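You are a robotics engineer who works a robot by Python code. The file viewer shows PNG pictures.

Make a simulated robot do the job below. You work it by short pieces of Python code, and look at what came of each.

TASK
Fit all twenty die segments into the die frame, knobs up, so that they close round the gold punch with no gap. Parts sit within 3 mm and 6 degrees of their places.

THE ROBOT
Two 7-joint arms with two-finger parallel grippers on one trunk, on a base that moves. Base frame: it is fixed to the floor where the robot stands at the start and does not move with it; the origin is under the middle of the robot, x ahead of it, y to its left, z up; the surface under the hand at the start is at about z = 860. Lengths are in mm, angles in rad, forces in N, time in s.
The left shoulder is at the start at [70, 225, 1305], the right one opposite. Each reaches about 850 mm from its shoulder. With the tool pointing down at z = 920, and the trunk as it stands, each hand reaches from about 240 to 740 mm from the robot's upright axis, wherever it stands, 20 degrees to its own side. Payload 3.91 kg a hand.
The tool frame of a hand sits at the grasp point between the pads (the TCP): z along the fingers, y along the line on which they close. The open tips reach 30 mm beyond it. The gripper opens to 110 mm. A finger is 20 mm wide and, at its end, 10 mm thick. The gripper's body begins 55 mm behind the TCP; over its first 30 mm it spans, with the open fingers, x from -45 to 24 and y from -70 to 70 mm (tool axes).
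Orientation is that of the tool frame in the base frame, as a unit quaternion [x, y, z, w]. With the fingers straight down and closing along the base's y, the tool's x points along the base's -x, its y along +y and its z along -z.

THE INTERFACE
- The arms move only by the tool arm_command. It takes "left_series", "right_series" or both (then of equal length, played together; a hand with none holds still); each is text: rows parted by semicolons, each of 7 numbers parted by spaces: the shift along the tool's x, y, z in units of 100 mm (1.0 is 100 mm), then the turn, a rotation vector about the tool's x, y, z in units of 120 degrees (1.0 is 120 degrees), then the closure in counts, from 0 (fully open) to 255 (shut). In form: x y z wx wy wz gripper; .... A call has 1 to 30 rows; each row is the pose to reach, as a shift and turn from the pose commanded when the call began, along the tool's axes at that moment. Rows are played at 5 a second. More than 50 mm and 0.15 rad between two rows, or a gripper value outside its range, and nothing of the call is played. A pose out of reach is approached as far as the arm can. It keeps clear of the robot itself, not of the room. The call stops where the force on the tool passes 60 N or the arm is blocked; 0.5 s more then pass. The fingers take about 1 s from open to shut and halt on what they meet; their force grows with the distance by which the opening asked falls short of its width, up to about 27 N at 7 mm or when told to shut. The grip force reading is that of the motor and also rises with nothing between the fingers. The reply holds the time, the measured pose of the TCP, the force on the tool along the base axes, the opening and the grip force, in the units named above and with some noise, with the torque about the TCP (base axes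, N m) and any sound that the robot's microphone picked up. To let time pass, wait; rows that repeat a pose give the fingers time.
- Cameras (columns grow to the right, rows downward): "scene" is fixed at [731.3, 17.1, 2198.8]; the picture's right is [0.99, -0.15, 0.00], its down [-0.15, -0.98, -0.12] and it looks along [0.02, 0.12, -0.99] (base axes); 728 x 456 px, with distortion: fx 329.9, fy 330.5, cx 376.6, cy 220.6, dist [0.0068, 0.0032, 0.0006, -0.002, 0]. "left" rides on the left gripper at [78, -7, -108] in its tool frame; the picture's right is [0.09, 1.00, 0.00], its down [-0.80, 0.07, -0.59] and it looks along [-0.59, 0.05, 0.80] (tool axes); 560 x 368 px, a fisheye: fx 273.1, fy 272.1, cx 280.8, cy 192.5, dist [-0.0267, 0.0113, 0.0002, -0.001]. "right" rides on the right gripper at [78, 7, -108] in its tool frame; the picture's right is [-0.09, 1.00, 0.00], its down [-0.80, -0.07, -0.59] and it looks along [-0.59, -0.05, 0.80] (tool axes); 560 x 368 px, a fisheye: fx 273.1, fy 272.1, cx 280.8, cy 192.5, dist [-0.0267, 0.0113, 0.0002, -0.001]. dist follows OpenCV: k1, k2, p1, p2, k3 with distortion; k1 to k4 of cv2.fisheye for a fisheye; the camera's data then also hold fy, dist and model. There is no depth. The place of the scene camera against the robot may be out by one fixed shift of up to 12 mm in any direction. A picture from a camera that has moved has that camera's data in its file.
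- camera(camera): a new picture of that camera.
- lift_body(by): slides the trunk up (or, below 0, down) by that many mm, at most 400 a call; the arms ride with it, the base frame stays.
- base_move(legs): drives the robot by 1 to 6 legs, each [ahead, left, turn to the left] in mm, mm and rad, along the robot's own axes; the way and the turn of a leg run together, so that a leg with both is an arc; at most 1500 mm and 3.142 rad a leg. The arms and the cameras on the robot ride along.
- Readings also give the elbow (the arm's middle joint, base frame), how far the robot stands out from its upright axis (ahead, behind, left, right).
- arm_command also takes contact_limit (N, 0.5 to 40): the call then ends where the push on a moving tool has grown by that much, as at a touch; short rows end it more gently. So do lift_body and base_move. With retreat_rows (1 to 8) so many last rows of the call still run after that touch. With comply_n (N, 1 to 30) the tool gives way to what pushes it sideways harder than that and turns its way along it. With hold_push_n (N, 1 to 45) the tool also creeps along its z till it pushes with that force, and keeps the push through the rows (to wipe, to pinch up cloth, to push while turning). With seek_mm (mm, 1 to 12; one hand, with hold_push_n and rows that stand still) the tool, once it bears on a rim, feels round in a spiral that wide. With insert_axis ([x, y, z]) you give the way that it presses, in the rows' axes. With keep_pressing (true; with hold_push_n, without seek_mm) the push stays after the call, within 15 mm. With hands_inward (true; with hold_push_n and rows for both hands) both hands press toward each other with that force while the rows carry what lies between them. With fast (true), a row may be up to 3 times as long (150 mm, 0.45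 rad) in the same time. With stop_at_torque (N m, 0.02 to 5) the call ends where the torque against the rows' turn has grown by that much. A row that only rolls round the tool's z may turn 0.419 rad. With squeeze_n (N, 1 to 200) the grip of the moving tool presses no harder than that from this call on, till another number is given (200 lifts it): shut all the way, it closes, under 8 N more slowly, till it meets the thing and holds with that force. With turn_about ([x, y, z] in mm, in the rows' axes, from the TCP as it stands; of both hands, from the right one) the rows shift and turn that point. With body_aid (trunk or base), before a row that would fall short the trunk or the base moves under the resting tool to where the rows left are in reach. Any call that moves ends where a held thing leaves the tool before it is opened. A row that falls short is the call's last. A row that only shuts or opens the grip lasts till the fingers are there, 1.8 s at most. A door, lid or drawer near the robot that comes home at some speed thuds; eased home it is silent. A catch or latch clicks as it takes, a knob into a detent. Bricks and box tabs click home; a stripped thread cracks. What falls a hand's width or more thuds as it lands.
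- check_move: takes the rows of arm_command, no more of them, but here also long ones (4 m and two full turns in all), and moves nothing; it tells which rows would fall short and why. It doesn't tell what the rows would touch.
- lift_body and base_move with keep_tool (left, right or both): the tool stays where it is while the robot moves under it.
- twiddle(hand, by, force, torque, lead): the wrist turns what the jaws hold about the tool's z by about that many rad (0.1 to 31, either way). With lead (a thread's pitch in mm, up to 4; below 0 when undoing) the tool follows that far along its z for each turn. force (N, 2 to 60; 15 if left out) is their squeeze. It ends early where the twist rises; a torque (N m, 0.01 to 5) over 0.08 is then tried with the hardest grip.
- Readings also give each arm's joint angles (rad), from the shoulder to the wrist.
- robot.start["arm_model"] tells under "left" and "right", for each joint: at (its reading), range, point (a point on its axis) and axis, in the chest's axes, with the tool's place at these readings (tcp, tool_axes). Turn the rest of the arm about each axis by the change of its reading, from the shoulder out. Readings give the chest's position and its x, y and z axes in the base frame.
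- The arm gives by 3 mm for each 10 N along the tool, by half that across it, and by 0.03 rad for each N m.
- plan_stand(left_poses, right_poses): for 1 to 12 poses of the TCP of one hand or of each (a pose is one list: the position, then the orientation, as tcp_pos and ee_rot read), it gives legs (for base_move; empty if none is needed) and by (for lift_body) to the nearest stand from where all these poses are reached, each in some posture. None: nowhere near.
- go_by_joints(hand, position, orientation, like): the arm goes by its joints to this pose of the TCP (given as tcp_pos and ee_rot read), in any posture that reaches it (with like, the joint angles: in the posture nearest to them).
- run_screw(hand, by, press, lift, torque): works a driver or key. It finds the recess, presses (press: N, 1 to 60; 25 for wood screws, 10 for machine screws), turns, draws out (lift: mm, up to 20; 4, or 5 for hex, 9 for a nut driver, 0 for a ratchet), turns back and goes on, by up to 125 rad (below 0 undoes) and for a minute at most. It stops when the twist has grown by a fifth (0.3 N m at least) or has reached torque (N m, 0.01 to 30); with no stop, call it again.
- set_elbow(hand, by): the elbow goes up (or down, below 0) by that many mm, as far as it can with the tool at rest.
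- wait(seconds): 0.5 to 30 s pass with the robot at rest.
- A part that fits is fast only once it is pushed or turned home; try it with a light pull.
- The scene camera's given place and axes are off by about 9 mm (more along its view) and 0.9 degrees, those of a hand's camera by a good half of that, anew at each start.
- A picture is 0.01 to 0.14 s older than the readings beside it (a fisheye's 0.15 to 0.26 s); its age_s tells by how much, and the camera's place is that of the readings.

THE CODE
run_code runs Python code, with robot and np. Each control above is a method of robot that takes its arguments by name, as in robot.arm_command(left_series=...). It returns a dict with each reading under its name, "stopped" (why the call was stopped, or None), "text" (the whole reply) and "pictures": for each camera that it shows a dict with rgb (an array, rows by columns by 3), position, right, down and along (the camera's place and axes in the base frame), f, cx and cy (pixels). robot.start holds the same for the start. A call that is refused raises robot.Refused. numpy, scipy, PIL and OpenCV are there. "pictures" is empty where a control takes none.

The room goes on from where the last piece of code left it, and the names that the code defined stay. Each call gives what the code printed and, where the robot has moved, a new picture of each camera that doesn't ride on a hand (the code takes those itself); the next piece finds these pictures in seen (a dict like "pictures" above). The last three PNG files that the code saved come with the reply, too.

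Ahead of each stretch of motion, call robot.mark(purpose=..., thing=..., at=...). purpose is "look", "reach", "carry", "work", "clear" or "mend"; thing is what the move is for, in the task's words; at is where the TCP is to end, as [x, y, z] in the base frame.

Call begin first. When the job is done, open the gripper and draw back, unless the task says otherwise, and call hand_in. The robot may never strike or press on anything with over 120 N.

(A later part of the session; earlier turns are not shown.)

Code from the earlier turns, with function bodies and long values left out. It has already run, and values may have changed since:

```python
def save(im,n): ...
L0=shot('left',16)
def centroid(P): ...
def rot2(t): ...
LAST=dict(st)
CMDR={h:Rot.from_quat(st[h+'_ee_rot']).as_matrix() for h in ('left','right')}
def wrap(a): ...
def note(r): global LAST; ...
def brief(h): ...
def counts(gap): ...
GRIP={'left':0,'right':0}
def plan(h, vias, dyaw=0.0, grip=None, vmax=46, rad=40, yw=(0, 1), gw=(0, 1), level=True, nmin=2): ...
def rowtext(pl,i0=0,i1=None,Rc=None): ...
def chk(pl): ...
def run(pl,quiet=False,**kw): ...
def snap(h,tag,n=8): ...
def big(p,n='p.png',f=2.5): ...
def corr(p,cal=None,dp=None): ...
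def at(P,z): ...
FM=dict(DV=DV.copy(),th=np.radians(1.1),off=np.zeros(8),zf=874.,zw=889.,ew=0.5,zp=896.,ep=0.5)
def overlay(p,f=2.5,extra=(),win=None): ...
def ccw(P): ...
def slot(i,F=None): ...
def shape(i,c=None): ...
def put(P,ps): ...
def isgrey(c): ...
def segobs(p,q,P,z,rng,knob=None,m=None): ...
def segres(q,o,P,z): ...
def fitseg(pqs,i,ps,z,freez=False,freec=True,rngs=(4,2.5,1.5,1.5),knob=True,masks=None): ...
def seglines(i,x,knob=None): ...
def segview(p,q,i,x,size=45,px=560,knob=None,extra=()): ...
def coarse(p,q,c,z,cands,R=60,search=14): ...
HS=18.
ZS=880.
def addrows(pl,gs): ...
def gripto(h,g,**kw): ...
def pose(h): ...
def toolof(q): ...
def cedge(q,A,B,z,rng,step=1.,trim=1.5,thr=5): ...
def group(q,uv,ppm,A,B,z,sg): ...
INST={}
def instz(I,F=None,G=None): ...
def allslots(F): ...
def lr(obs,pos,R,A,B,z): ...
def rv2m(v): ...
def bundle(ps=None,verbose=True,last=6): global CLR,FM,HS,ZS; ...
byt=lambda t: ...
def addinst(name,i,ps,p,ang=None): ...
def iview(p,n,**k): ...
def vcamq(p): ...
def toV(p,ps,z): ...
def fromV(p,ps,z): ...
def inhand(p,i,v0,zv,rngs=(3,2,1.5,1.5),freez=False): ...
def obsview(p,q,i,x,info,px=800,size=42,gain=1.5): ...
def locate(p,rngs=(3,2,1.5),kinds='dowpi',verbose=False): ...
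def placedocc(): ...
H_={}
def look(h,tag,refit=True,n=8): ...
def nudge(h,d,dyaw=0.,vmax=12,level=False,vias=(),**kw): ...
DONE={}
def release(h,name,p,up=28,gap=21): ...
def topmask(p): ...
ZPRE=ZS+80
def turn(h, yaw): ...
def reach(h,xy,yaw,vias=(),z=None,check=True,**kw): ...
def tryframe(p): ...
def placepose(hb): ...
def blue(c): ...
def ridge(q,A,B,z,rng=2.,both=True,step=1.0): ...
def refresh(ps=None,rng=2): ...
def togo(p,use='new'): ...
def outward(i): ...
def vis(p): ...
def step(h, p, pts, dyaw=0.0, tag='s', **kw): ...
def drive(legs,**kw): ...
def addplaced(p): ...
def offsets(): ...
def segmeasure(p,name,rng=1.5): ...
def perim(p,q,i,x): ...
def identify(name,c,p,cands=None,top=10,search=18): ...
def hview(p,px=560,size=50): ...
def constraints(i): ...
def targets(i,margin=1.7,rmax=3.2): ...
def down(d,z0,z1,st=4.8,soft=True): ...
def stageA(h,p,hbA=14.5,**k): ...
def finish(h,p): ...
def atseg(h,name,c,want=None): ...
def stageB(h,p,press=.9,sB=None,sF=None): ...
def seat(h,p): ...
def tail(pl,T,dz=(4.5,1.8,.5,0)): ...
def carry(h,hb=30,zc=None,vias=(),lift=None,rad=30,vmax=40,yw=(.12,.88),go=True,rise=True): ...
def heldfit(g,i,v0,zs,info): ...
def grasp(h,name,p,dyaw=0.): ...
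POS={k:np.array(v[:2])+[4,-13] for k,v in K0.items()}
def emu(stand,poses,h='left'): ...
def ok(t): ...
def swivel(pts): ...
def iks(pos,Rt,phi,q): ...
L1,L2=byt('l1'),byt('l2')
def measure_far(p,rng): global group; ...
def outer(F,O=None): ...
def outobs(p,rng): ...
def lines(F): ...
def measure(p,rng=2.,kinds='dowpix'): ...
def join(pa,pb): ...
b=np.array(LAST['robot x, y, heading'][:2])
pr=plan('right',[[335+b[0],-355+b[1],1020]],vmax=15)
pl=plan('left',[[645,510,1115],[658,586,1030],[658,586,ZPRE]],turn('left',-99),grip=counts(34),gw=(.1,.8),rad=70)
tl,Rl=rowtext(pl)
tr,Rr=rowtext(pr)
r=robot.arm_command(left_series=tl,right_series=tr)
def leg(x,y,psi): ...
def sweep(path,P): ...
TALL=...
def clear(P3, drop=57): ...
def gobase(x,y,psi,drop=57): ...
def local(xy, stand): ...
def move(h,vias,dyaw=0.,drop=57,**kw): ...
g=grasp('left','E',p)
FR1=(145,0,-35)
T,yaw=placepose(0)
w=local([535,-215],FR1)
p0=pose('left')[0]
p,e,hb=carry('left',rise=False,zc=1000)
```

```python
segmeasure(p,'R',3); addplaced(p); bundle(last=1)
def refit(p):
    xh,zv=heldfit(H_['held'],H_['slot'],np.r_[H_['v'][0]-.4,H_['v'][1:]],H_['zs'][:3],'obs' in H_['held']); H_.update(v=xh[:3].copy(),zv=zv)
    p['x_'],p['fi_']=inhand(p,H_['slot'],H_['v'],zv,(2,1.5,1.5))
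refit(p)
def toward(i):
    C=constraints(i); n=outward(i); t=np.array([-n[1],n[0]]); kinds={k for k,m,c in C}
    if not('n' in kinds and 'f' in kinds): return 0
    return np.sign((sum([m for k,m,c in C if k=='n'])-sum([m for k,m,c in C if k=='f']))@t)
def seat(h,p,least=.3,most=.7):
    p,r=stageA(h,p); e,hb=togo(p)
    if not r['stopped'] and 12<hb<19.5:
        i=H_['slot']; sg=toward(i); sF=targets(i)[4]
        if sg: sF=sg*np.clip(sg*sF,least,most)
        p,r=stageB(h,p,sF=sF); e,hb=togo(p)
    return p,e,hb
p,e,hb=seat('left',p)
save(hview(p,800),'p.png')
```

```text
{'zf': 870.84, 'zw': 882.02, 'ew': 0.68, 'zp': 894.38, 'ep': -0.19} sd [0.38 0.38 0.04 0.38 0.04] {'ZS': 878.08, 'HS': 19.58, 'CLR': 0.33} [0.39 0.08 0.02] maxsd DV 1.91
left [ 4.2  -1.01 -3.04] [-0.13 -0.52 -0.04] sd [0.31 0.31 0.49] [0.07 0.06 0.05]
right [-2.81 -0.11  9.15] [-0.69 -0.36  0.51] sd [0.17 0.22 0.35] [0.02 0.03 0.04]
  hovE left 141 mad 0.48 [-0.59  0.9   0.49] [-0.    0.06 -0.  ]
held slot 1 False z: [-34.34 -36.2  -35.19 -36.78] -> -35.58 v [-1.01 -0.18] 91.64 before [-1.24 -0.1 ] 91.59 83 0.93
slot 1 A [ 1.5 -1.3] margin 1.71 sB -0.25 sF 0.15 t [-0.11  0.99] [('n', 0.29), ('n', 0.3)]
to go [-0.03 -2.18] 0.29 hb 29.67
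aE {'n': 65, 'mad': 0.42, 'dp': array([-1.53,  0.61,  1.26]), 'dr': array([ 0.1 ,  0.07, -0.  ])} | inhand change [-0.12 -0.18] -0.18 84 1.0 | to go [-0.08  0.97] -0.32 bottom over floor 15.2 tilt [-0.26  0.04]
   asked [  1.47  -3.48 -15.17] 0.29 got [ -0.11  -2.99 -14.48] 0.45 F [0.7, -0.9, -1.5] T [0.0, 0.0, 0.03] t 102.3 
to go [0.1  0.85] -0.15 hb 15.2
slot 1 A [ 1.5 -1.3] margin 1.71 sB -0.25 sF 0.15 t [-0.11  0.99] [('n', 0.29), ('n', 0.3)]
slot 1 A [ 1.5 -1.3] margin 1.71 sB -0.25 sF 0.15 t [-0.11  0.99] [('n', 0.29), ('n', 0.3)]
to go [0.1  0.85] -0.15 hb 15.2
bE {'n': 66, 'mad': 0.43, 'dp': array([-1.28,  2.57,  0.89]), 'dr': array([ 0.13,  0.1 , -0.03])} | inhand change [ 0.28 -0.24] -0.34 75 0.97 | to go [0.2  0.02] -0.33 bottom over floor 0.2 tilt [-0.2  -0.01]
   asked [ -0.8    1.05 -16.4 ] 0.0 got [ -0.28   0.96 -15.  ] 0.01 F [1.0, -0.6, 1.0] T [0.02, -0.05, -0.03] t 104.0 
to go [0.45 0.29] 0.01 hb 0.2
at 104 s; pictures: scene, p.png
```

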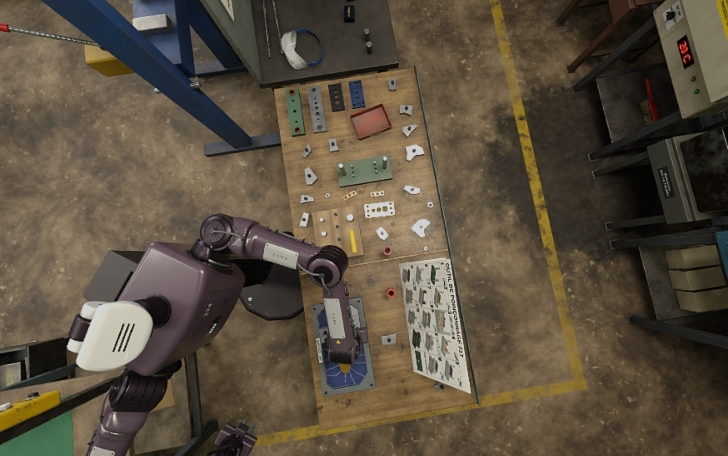

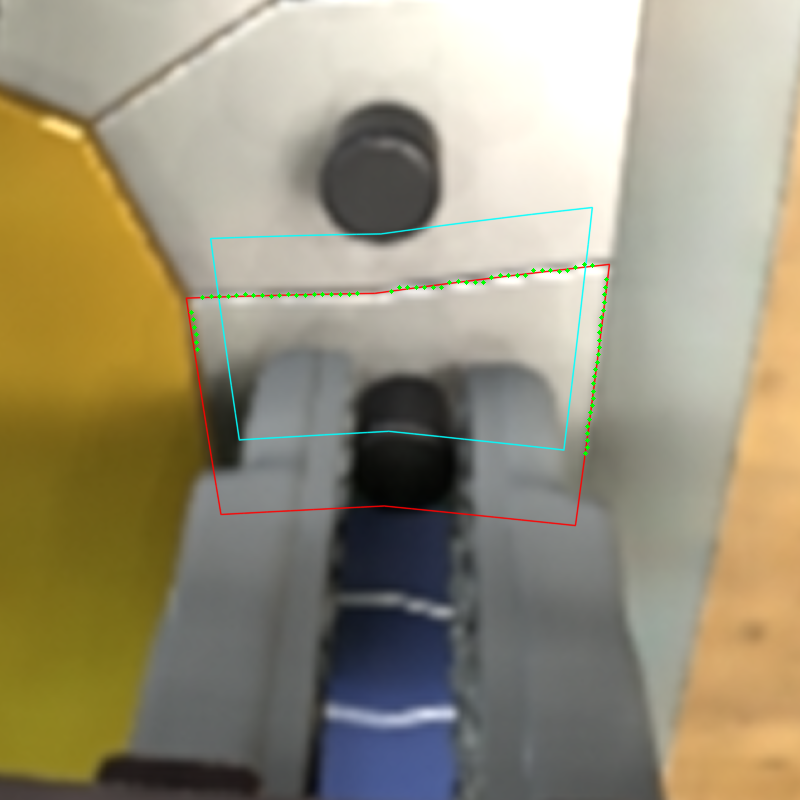

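```python
TRAV={'u':np.zeros(2)}
def leave(h,p,vias=(),yaw=None,up=30,gap=21,**kw):
    # open, rise, and go on by the vias; a picture at the end
    if p['fi_']['inl']>.9 and p['fi_']['n']>50: H_['v']=(p['x_'][:3]+H_['v'])/2
    name,i=H_['name'],H_['slot']; w,z=fromV(p,H_['v'],H_['zv']); p0=pose(h)[0]; W=[p0+[0,0,up]]+[np.array(v,float) for v in vias]
    robot.mark(purpose='clear',thing='die segment',at=[float(v) for v in W[-1]])
    GRIP[h]=counts(gap); L=sum(np.linalg.norm(b-a) for a,b in zip([p0]+W[:-1],W)); kw.setdefault('rad',14); kw.setdefault('vmax',14 if not len(vias) else 36)
    pl=plan(h,W,0. if yaw is None else turn(h,yaw),level=bool(len(vias)),yw=(min(24/L,.5),1),**kw)
    t=chk(pl); assert t=='every row is in reach',t
    c=clear(pl['P'],32); assert c[0]>70,c
    for k,v in(('P',pl['p0'][None]),('yaw',np.zeros(1)),('tilt',np.zeros((1,3))),('g',pl['g'][:1])): pl[k]=np.concatenate([v,pl[k]])
    r=run(pl,quiet=True); H_.clear(); DONE[i]=name
    n='f'+name; INST[n]=dict(slot=i,pose=np.r_[w[:2],wrap(w[2])],where='frame')
    p=snap(h,'up'+name); p['sig']=np.r_[1.5,1.5,2,.002,.002,.002]; p['occ']=placedocc(); info=locate(p,(4,3,2,1.5))
    x,fi=fitseg([(p,corr(p))],i,INST[n]['pose'],FM['zf']+HS,freec=False,rngs=(2,1.5,1.5),masks=[topmask(p)])
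    print('released',name,info,'held at',(w[:2]-centroid(slot(i))).round(2),'now',(x[:2]-centroid(slot(i))).round(2),np.degrees(wrap(x[2])).round(2),fi['n'],round(fi['inl'],2),'gap',LAST[h+'_finger_gap'],r['stopped'])
    p['x_']=x; p['fi_']=fi; return p,obsview(p,corr(p),i,x,fi,560,50,1.2)
def carry(h,hb=30,zc=None,vias=(),lift=None,rad=30,vmax=40,yw=(.12,.88),go=True,rise=True):
    T,yaw=placepose(hb); p0=pose(h)[0]; zc=max(T[2]+25,984) if zc is None else zc
    W=([[p0[0],p0[1],lift or zc]] if rise else [])+list(vias)
    u=T[:2]-np.array(W[-1][:2] if W else p0[:2]); TRAV['u']=u/max(np.linalg.norm(u),60)
    pl=plan(h,W+[[T[0],T[1],zc],T+[0,0,9]],turn(h,yaw),rad=rad,vmax=vmax,yw=yw if rise else (0,yw[1])); tail(pl,T)
    t=chk(pl); D=np.vstack([np.linspace(a,b,5) for a,b in zip(np.vstack([pl['p0'],pl['P'][:-1]]),pl['P'])]); c=clear(D); print('rows',len(pl['P']),'clear',c,t)
    if not go: return pl
    assert t=='every row is in reach' and c[0]>62
    robot.mark(purpose='carry',thing='die segment',at=[float(v) for v in placepose(0)[0]])
    r=run(pl); assert not r['stopped']
    return look(h,'hov'+H_['name'])
def stageA(h,p,hbA=14.3,**k):
    i=H_['slot']; dA=targets(i,**k)[0]; e,hb=togo(p,'new' if p['fi_']['inl']>.9 and p['fi_']['n']>60 else 'mid'); d=e[:2]+dA+.9*TRAV['u']; print('   lead',(.9*TRAV['u']).round(2)); TRAV['u']=np.zeros(2)
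    rows=[[d[0]*.8,d[1]*.8,-min(1,max(hb-26,0))]]+down(d,-min(1,max(hb-26,0)),hbA-hb)
    return step(h,p,rows,e[2],tag='a',contact_limit=4)
pu,im0=leave('left',p,[[525,-165,1015]],yaw=-90,up=40)
LA=(145,0,10)
robot.mark(purpose='reach',thing='die segment',at=[520,493,914])
gobase(*LA,drop=32)
reach('left',INST['G']['pose'],-45,vias=[[520,450,1000]],rad=50)
p,im1=atseg('left','G',INST['G']['pose'],17)
save(np.hstack([im0,im1]),'p.png'); big(p,'r.png',2)
```

```text
released E {'n': 59, 'mad': 0.39, 'dp': array([ 0.98, -0.14, -0.92]), 'dr': array([-0.06, -0.09,  0.07])} held at [-0.32 -0.15] now [-0.32 -1.61] 0.68 65 0.94 gap 21.0 None
leg [-4.82 -1.48  0.78] max base x 150 hand clear (106, (np.float64(660.0), np.float64(38.0))) hand ends [526. 148.]
base [140.8, 4.0, 0.187] t 109.2 None [463.0, 265.0, 414.0, 596.0] [525.7, 152.5, 1013.3] [536.2, -290.6, 1018.6]
t=112.7 left pos=[520.17644278 491.92843617 957.53221963] yaw=-45.2 tilt=[-0.17 -0.01] gap=34.3 gf=0.0 F=[-0.1, 0.1, 0.4] q=[1.871, 1.155, -2.239, 1.625, -1.173, 0.098, 1.045] elbow=[252.7, 526.8, 1332.2] stopped=None
G [(0.97, 17, 135, 957, 0.11), (0.42, 8, 139, 903, 0.31), (0.35, 3, 233, 875, 0.37), (0.3, 5, 59, 853, 0.39), (0.28, 13, 47, 805, 0.3)] [521.7 492.3]
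at 113 s; pictures: scene, q.png, p.png, r.png
```

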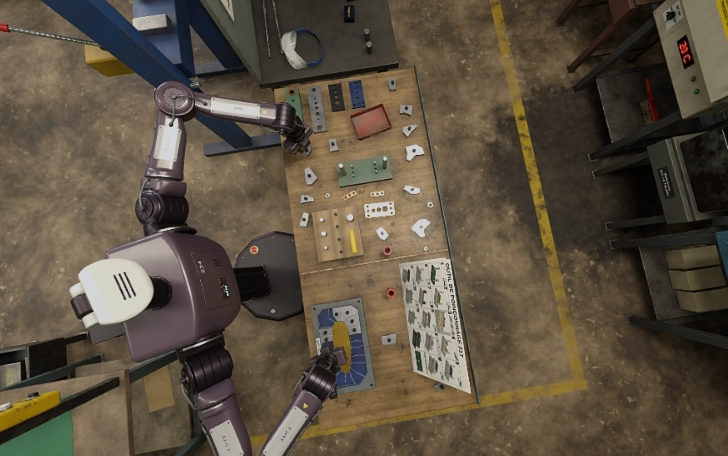

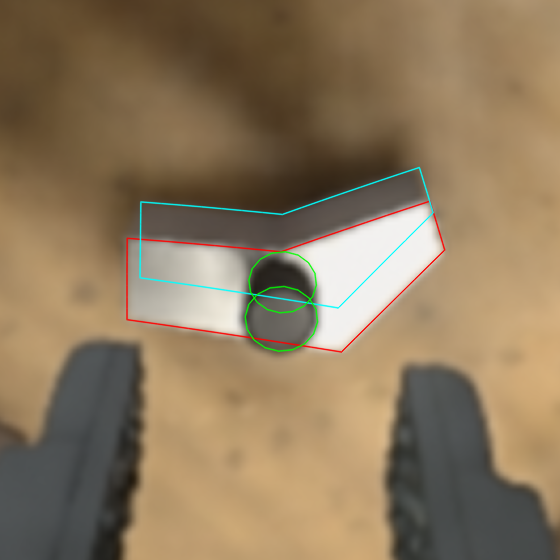

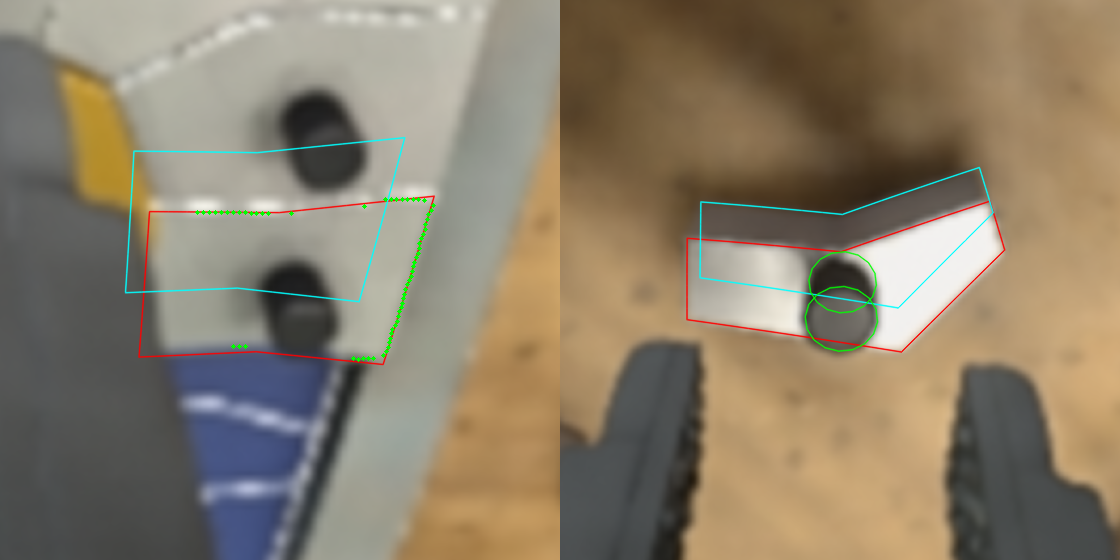

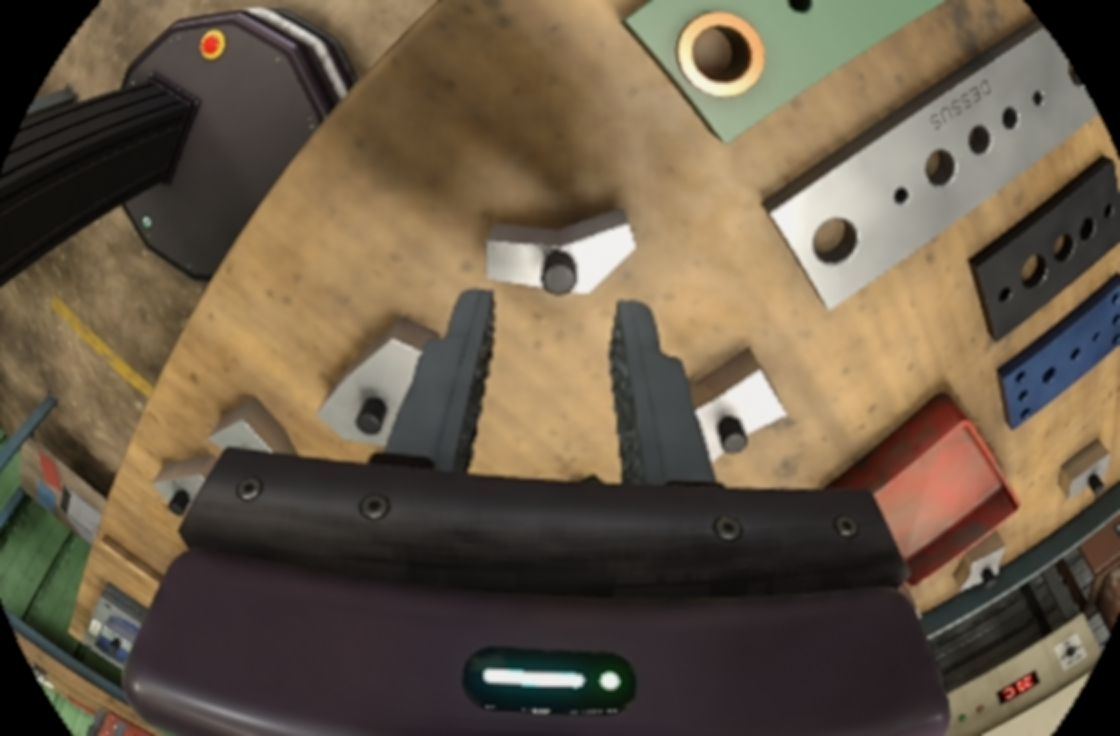

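```python
segmeasure(p,'F',3); segmeasure(p,'H',3); bundle(verbose=False)
g=grasp('left','G',p)
def ferry(stand,vias,end=(535,-200),z=1020,lift=1000):
    T,yaw=placepose(0); robot.mark(purpose='carry',thing='die segment',at=[float(v) for v in T])
    w=local(end,stand); p0=pose('left')[0]; psi0=np.degrees(LAST['robot x, y, heading'][2])
    move('left',[[p0[0],p0[1],lift]]+list(vias)+[[w[0],w[1],z]],turn('left',yaw-(stand[2]-psi0)),rad=60,yw=(.15,1))
    gobase(*stand)
ferry(FR1,[],end=(510,-150))
p,e,hb=carry('left',rise=False,zc=995)
save(np.hstack([hview(g),hview(p)]),'p.png'); save(overlay(p,3),'r.png'); targets(17)
```

```text
t=114.8 left pos=[520.82351374 493.09616495 914.52842857] yaw=-45.2 tilt=[-0.1  -0.04] gap=12.3 gf=27.7 F=[-0.3, -0.3, -0.3] q=[1.682, 1.124, -2.155, 1.546, -1.087, 0.059, 1.018] elbow=[265.7, 523.0, 1311.9] stopped=None
held slot 17 None z: [-36.27 -36.2  -36.24 -37.  ] -> -36.46 v [-0.29 -0.21] -178.47 before [-0.79 -0.31] -179.5 50 0.9
rows 16 clear (137, (np.float64(652.0), np.float64(372.0)))
t=119.0 left pos=[ 501.44563444  162.55754482 1019.12055567] yaw=-135.5 tilt=[-0.16 -0.26] gap=12.3 gf=27.0 F=[0.2, -0.3, -2.1] q=[1.857, 0.534, -1.963, 2.089, -1.234, 0.096, 0.539] elbow=[398.8, 416.5, 1375.5] stopped=None
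leg [ 5.08 -3.11 -0.8 ] max base x 145 hand clear (124, (np.float64(660.0), np.float64(38.0))) hand ends [ 510. -147.]
base [146.4, -6.8, -0.622] t 121.7 None [469.0, 265.0, 433.0, 594.0] [511.3, -150.1, 1019.0] [205.8, -486.6, 1018.8]
rows 6 clear (229, (np.float64(752.0), np.float64(-125.0))) every row is in reach
t=123.0 left pos=[ 530.03109018 -179.52248505  956.15404661] yaw=178.4 tilt=[0.1  0.04] gap=12.3 gf=27.5 F=[-0.1, 0.3, -1.6] q=[1.719, 0.435, -2.035, 1.881, -1.148, 0.002, 0.443] elbow=[627.4, 67.4, 1338.5] stopped=None
hovG {'n': 143, 'mad': 0.43, 'dp': array([-0.56,  0.44,  1.22]), 'dr': array([-0.07,  0.12, -0.06])} | inhand change [-0.49  0.03] -0.09 52 0.98 | to go [ 0.27 -0.68] 0.15 bottom over floor 30.52 tilt [-0.02 -0.03]
slot 17 A [-1.  1.] margin 1.73 sB 0.0 sF -0.9 t [-0.92 -0.39] [('n', 1.3), ('n', 1.32)]
at 123 s; pictures: scene, p.png, r.png
```

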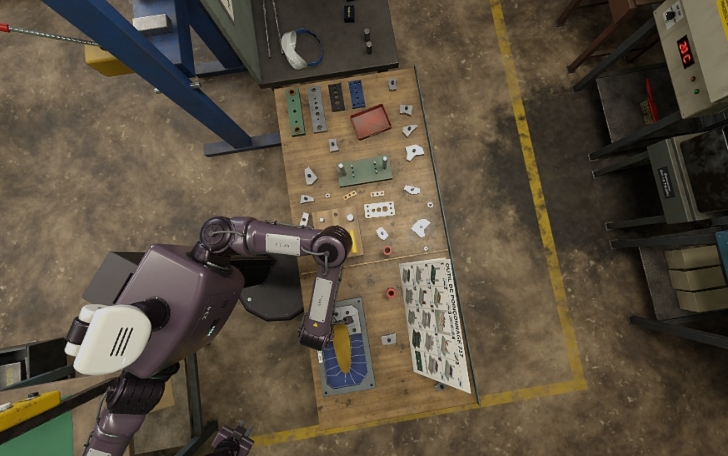

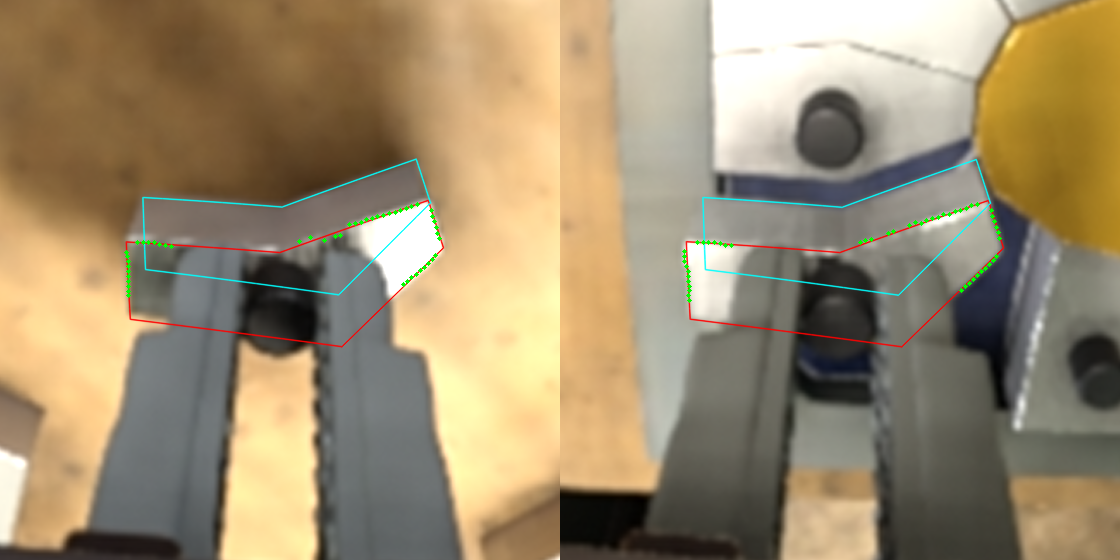

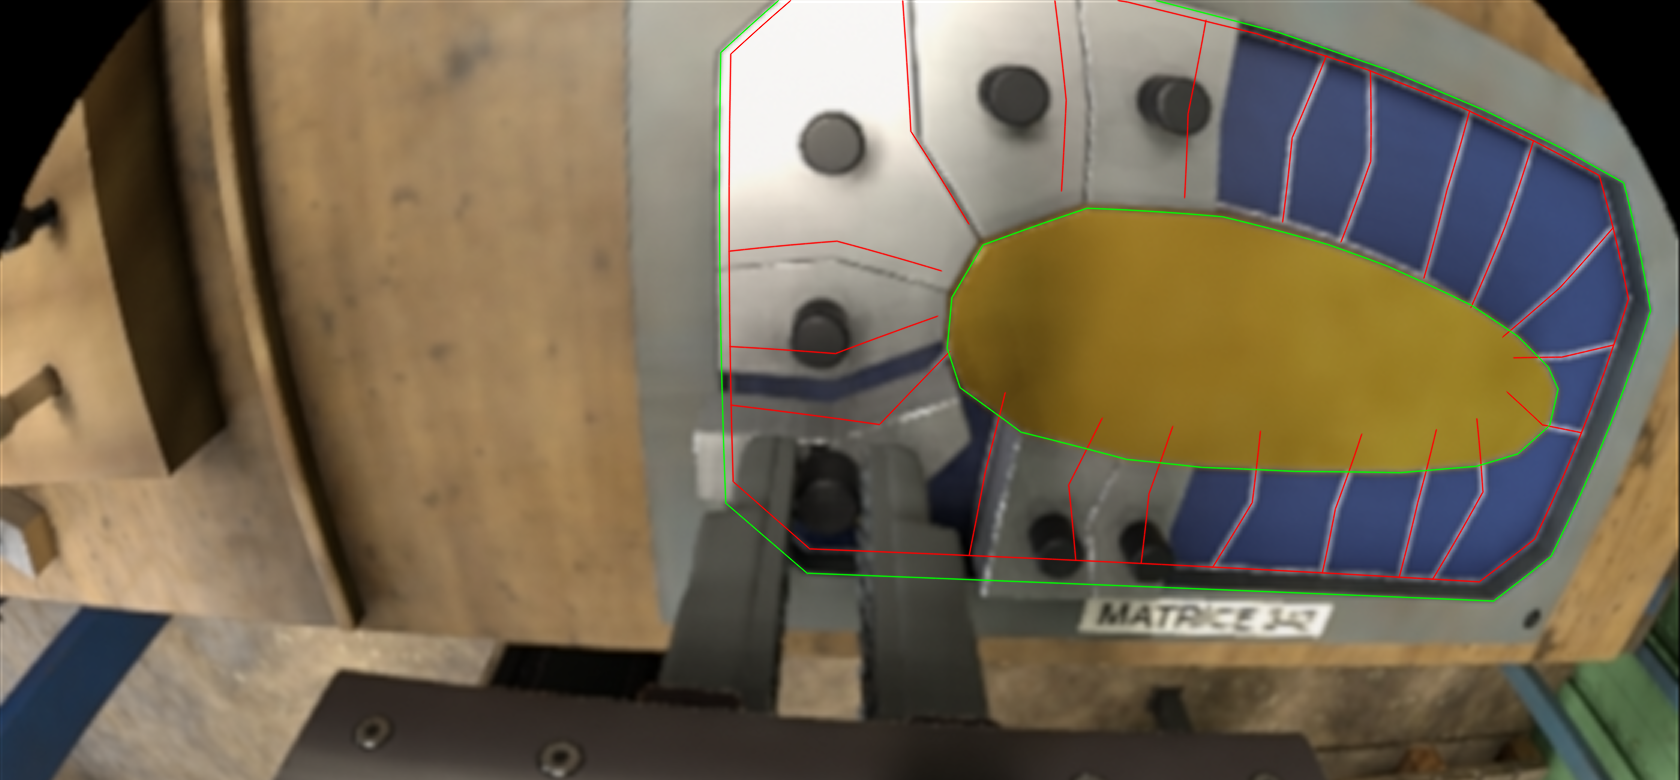

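```python
bundle(last=1); offsets(); p['x_'],p['fi_']=inhand(p,17,p['x_'][:3],H_['zv'],(2,1.5,1.5))
p,e,hb=seat('left',p)
save(hview(p,800),'p.png')
```

```text
{'zf': 870.9, 'zw': 882.08, 'ew': 0.65, 'zp': 894.44, 'ep': -0.2} sd [0.36 0.36 0.04 0.36 0.04] {'ZS': 878.2, 'HS': 19.57, 'CLR': 0.33} [0.37 0.08 0.02] maxsd DV 1.86
left [ 3.91 -0.96 -3.73] [-0.1  -0.49 -0.05] sd [0.24 0.25 0.39] [0.04 0.04 0.04]
right [-2.87 -0.12  9.14] [-0.68 -0.36  0.5 ] sd [0.16 0.21 0.33] [0.02 0.03 0.04]
  hovG left 143 mad 0.4 [-0.58  0.35  1.04] [-0.04  0.1  -0.06]
{0: (0.0, -0.5, -0.0), 19: (-0.1, -0.1, 0.3), 18: (0.7, -0.4, 0.6), 15: (-0.0, -0.4, 0.4), 14: (0.5, -0.3, 0.2), 1: (-0.4, -0.1, 0.2)}
slot 17 A [-1.  1.] margin 1.73 sB 0.0 sF -0.9 t [-0.92 -0.39] [('n', 1.29), ('n', 1.32)]
to go [ 0.04 -0.64] 0.2 hb 30.41
   lead [ 0.29 -0.43]
aG {'n': 133, 'mad': 0.36, 'dp': array([-0.14,  1.8 ,  1.42]), 'dr': array([0.07, 0.22, 0.03])} | inhand change [-0.48 -0.07] -0.3 55 1.0 | to go [ 1.07 -0.58] -0.37 bottom over floor 14.93 tilt [-0.03  0.11]
   asked [ -0.67  -0.07 -16.11] 0.2 got [ -0.81  -0.07 -15.48] 0.52 F [-0.1, -0.2, -1.6] T [0.04, -0.01, 0.0] t 124.3 
to go [ 0.59 -0.64] -0.07 hb 14.93
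slot 17 A [-1.  1.] margin 1.73 sB 0.0 sF -0.9 t [-0.92 -0.39] [('n', 1.29), ('n', 1.32)]
slot 17 A [-1.  1.] margin 1.73 sB 0.0 sF -0.9 t [-0.92 -0.39] [('n', 1.29), ('n', 1.32)]
to go [ 0.83 -0.61] -0.22 hb 14.93
STOP stopped in row 7 (left hand): the force on the tool changed by as much as was asked; the commanded pose now lies on the row's line, as far along as the tool got
bG {'n': 142, 'mad': 0.35, 'dp': array([-0.14,  0.51,  0.25]), 'dr': array([0.01, 0.16, 0.  ])} | inhand change [0.   0.07] 0.06 51 0.96 | to go [-0.21  0.05] 0.13 bottom over floor -0.44 tilt [-0.1   0.18]
   asked [  1.82  -1.13 -16.13] -0.22 got [  1.28  -0.63 -15.37] -0.5 F [-1.0, 2.3, -1.1] T [0.02, 0.07, 0.01] t 126.4 stop
to go [-0.2   0.11] 0.07 hb -0.44
at 126 s; pictures: scene, p.png
```

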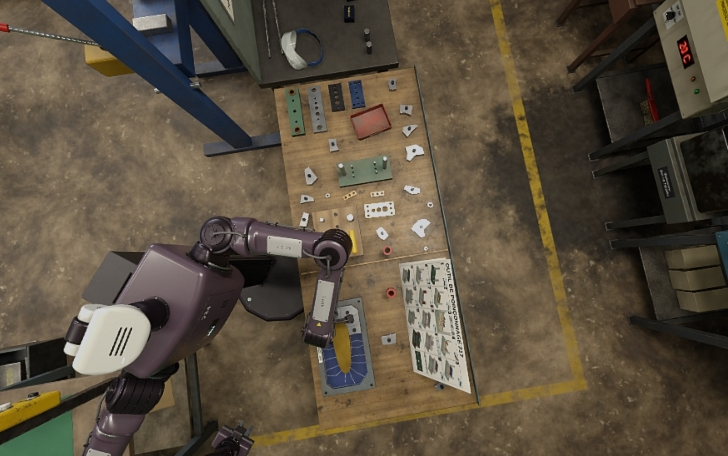

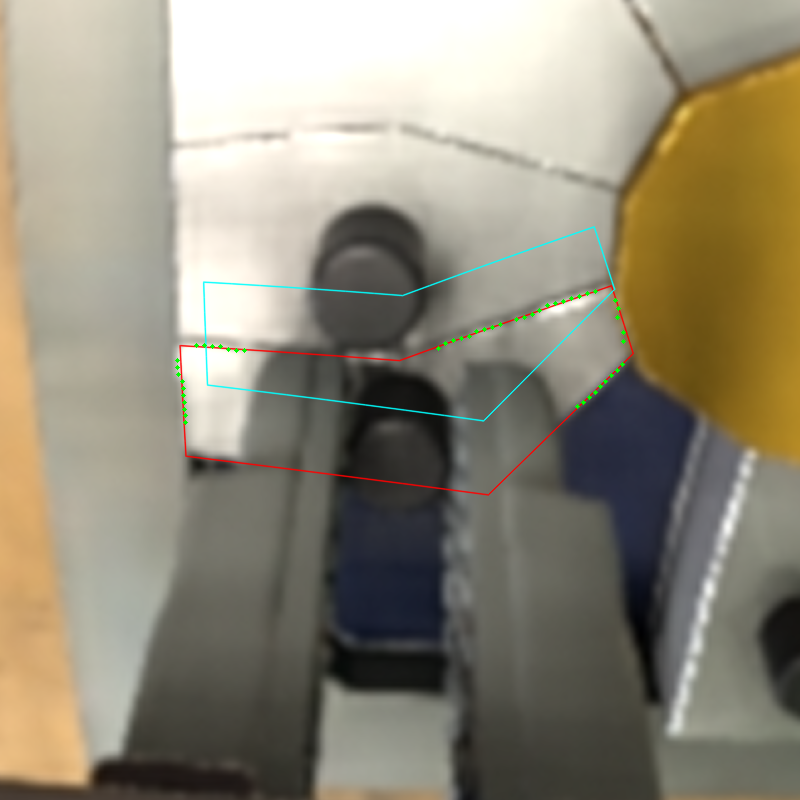

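```python
pu,im0=leave('left',p)
def reach(h,xy,yaw,vias=(),z=None,**kw):
    z=ZPRE if z is None else z
    robot.mark(purpose='reach',thing='die segment',at=[float(xy[0]),float(xy[1]),float(ZS+36)])
    kw.setdefault('gw',(.1,.8)); pl=plan(h,list(vias)+[[xy[0],xy[1],z+5]],turn(h,yaw),grip=counts(34),**kw); tail(pl,[xy[0],xy[1],z],(1.2,0))
    t=chk(pl); D=np.vstack([np.linspace(a,b,5) for a,b in zip(np.vstack([pl['p0'],pl['P'][:-1]]),pl['P'])]); c=clear(D,32); print('rows',len(pl['P']),'clear',c,t)
    assert t=='every row is in reach' and c[0]>60
    r=run(pl); assert not r['stopped']; return r
print(chk(plan('left',[[700,-70,1020],[830,40,1020],[929,106,990],[929,106,914]],turn('left',-201))))
reach('left',POS['L'],-201,vias=[[700,-70,1020],[830,40,1020]],rad=70)
p,im1=atseg('left','L',POS['L'],16)
save(np.hstack([im0,im1]),'p.png'); big(p,'r.png',2.5)
```

```text
released G {'n': 151, 'mad': 0.37, 'dp': array([ 0.34,  0.85, -3.88]), 'dr': array([0.12, 0.14, 0.01])} held at [ 0.21 -0.08] now [0.36 0.  ] -0.07 68 1.0 gap 21.1 None
every row is in reach
rows 16 clear (83, 'poster') every row is in reach
t=132.3 left pos=[929.34124371 104.91499265 957.96447745] yaw=159.3 tilt=[-0.16 -0.14] gap=34.2 gf=0.1 F=[0.1, -0.4, 0.4] q=[1.541, 0.668, -2.327, 0.466, -1.129, 0.665, -1.344] elbow=[633.4, 142.7, 1294.3] stopped=None
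L [(1.01, 16, 309, 2653, 0.13), (0.56, 9, 223, 2542, 0.41), (0.41, 12, 36, 1631, 0.18), (0.35, 6, 84, 1907, 0.17), (0.34, 11, 204, 1638, 0.3)] [931.2 108.2]
at 132 s; pictures: scene, q.png, p.png, r.png
```

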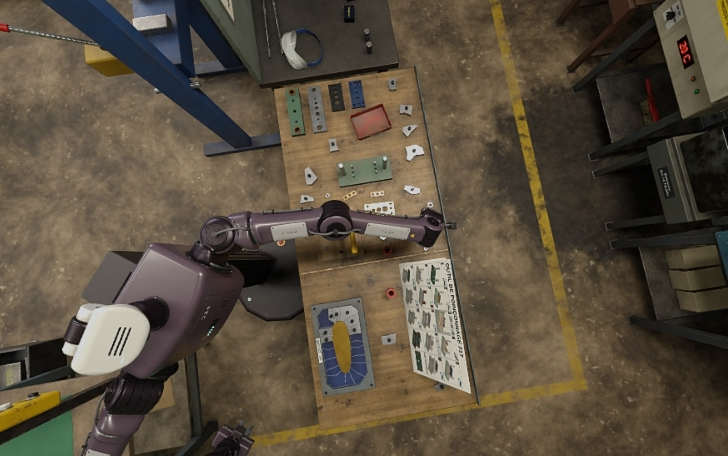

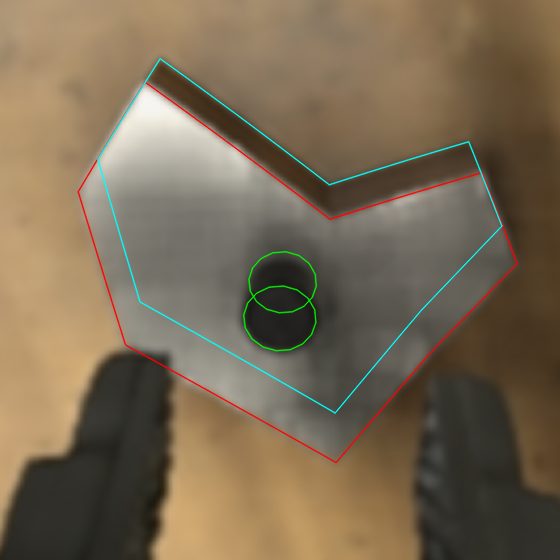

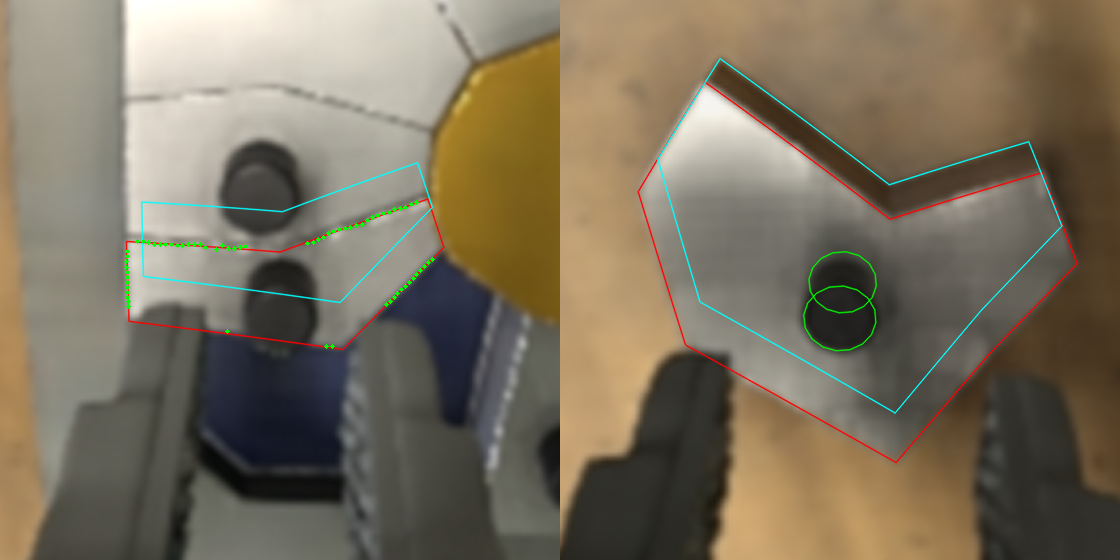

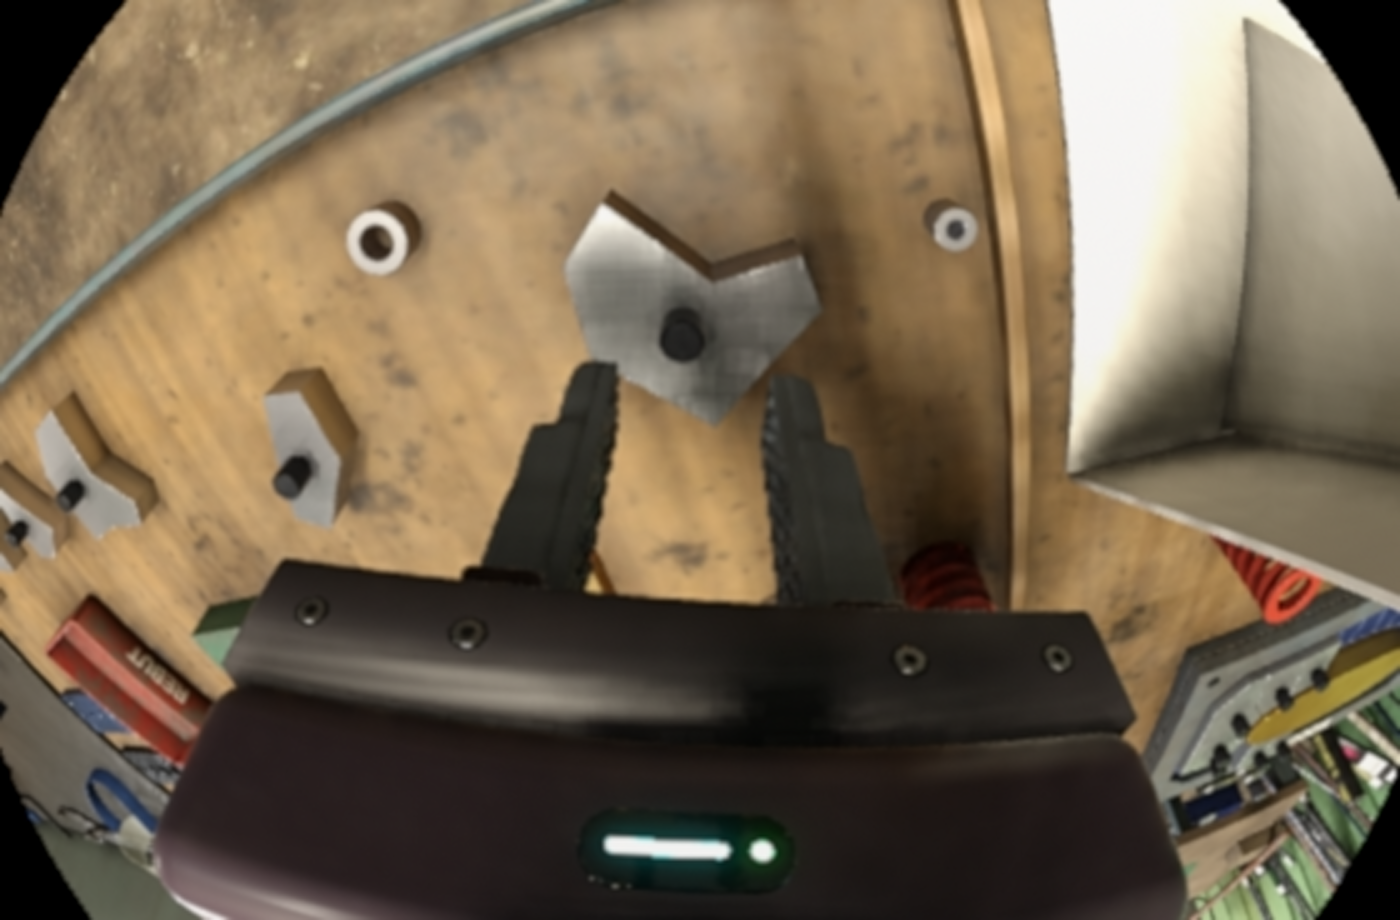

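```python
addplaced(pu); print(identify('K',POS['K'],p)); segmeasure(p,'K'); bundle(verbose=False); offsets()
g=grasp('left','L',p)
p,e,hb=carry('left',lift=990,vias=[[825,48,1020],[695,-70,1020]],zc=1000,rad=55)
save(np.hstack([hview(g),hview(p)]),'p.png'); save(overlay(p,3),'r.png'); targets(16); print([(k,m.round(2),round(c,2)) for k,m,c in constraints(16)])
```

```text
K [(1.01, 10, 325, 1177, 0.2), (0.61, 3, 170, 898, 0.31), (0.6, 4, 320, 872, 0.19), (0.5, 5, 337, 991, 0.3), (0.46, 8, 50, 929, 0.39)] [922.6 266. ]
1.0084033613445378
{0: (-0.0, -0.6, 0.1), 19: (-0.1, -0.2, 0.4), 18: (0.7, -0.4, 0.6), 15: (-0.0, -0.4, 0.5), 14: (0.6, -0.3, -0.2), 1: (-0.4, -0.3, 0.4), 17: (0.3, 0.1, -0.1)}
t=134.4 left pos=[932.43242179 109.63212522 914.09174808] yaw=159.3 tilt=[-0.08 -0.02] gap=12.1 gf=27.3 F=[0.6, 0.1, -0.1] q=[1.401, 0.595, -2.402, 0.326, -0.986, 0.784, -1.264] elbow=[629.4, 121.4, 1257.6] stopped=None
held slot 16 None z: [-35.88 -36.2  -35.58 -36.04] -> -35.93 v [-2.22 -0.5 ] 150.71 before [0.21 1.6 ] 150.65 147 1.0
rows 23 clear (86, 'poster') every row is in reach
t=139.3 left pos=[ 495.61668552 -195.36963284  957.16541456] yaw=-151.1 tilt=[-0.19  0.33] gap=12.1 gf=27.3 F=[0.2, -0.1, -5.9] q=[1.686, 0.349, -1.988, 1.881, -1.182, -0.009, 1.068] elbow=[620.0, 39.8, 1333.6] stopped=None
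hovL {'n': 165, 'mad': 0.3, 'dp': array([0.16, 0.57, 0.42]), 'dr': array([0.  , 0.02, 0.02])} | inhand change [-0.18 -0.34] -0.07 142 0.93 | to go [4.11 1.45] 0.39 bottom over floor 31.23 tilt [-0.21  0.34]
slot 16 A [-2.5  1. ] margin 1.7 sB 0.3 sF 0.05 t [-0.54 -0.84] [('n', 1.02), ('n', 1.09), ('n', 1.17), ('n', 0.97)]
[('n', array([0.59, 0.81]), np.float64(1.02)), ('n', array([ 1. , -0.1]), np.float64(1.09)), ('w', array([-0.01,  1.  ]), 0.42), ('w', array([-0.71,  0.7 ]), 0.42), ('w', array([-1.  , -0.01]), 0.42), ('n', array([-0.02, -1.  ]), np.float64(1.17)), ('n', array([-0.08, -1.  ]), np.float64(0.97)), ('p', array([ 0.84, -0.54]), 0.42)]
at 139 s; pictures: scene, p.png, r.png
```

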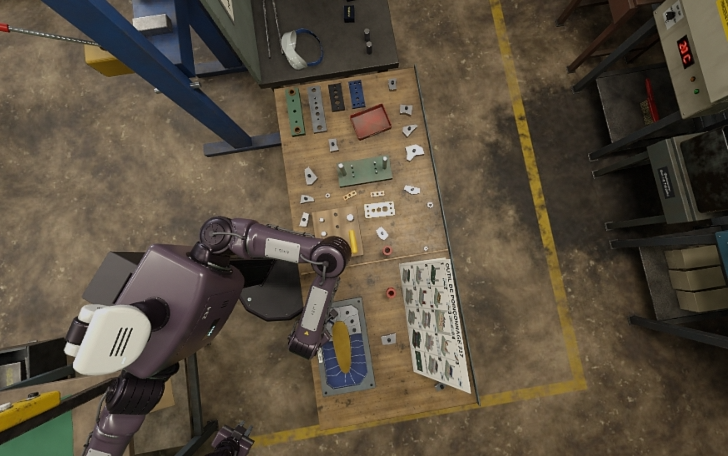

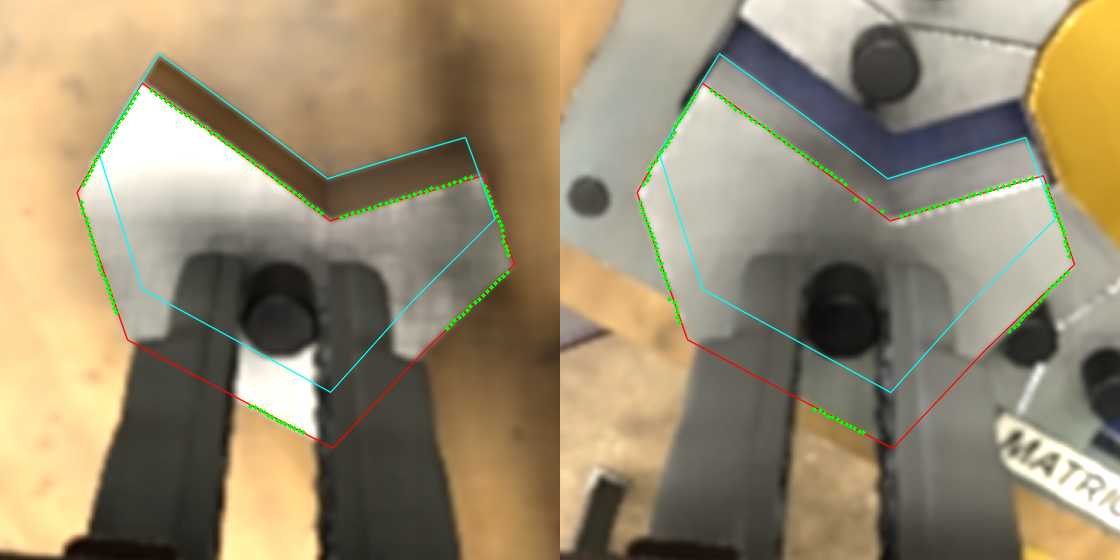

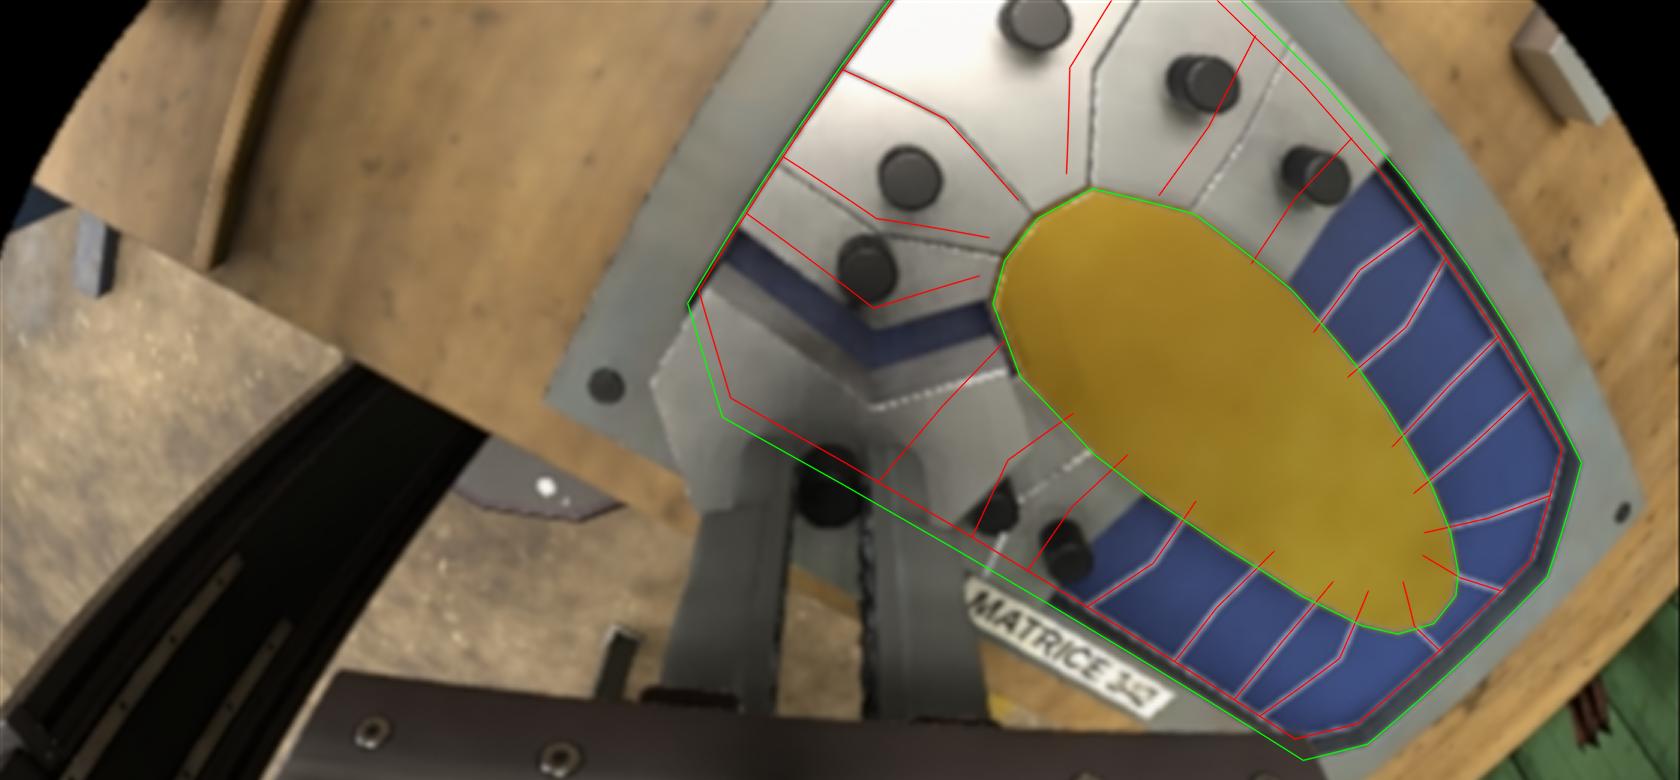

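```python
p,r=stageA('left',p,margin=1.9,rmax=3.6); e,hb=togo(p)
if not r['stopped'] and 12<hb<19.5: p,r=stageB('left',p,sF=.15); e,hb=togo(p)
save(hview(p,800),'p.png')
```

```text
slot 16 A [-3.1  1.2] margin 1.9 sB 0.3 sF 0.05 t [-0.54 -0.84] [('n', 1.02), ('n', 1.09), ('n', 1.17), ('n', 0.97)]
to go [4.12 1.06] 0.47 hb 31.23
   lead [-0.76 -0.48]
aL {'n': 147, 'mad': 0.31, 'dp': array([-2.18,  0.79, -0.7 ]), 'dr': array([ 0.11,  0.06, -0.  ])} | inhand change [-0.23 -0.23] -0.1 146 0.97 | to go [ 1.82 -1.12] -0.12 bottom over floor 13.71 tilt [-0.27  0.42]
   asked [  0.26   1.78 -16.93] 0.47 got [  2.3    2.56 -17.52] 0.51 F [0.1, -0.5, -3.7] T [-0.05, 0.01, 0.03] t 141.6 
to go [ 1.73 -1.43] -0.02 hb 13.71
slot 16 A [-2.5  1. ] margin 1.7 sB 0.3 sF 0.05 t [-0.54 -0.84] [('n', 1.02), ('n', 1.09), ('n', 1.17), ('n', 0.97)]
to go [ 1.73 -1.43] -0.02 hb 13.71
bL {'n': 136, 'mad': 0.29, 'dp': array([-0.35, -0.32,  1.19]), 'dr': array([ 0.06,  0.14, -0.01])} | inhand change [-0.23 -0.28] -0.11 149 0.93 | to go [-0.18  0.22] -0.09 bottom over floor 1.41 tilt [-0.19  0.44]
   asked [  2.38  -2.02 -14.91] 0.0 got [  2.    -1.33 -12.3 ] -0.02 F [-1.0, 1.8, -2.2] T [-0.02, -0.03, 0.02] t 143.2 
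to go [-0.25 -0.14] 0.02 hb 1.41
at 143 s; pictures: scene, p.png
```

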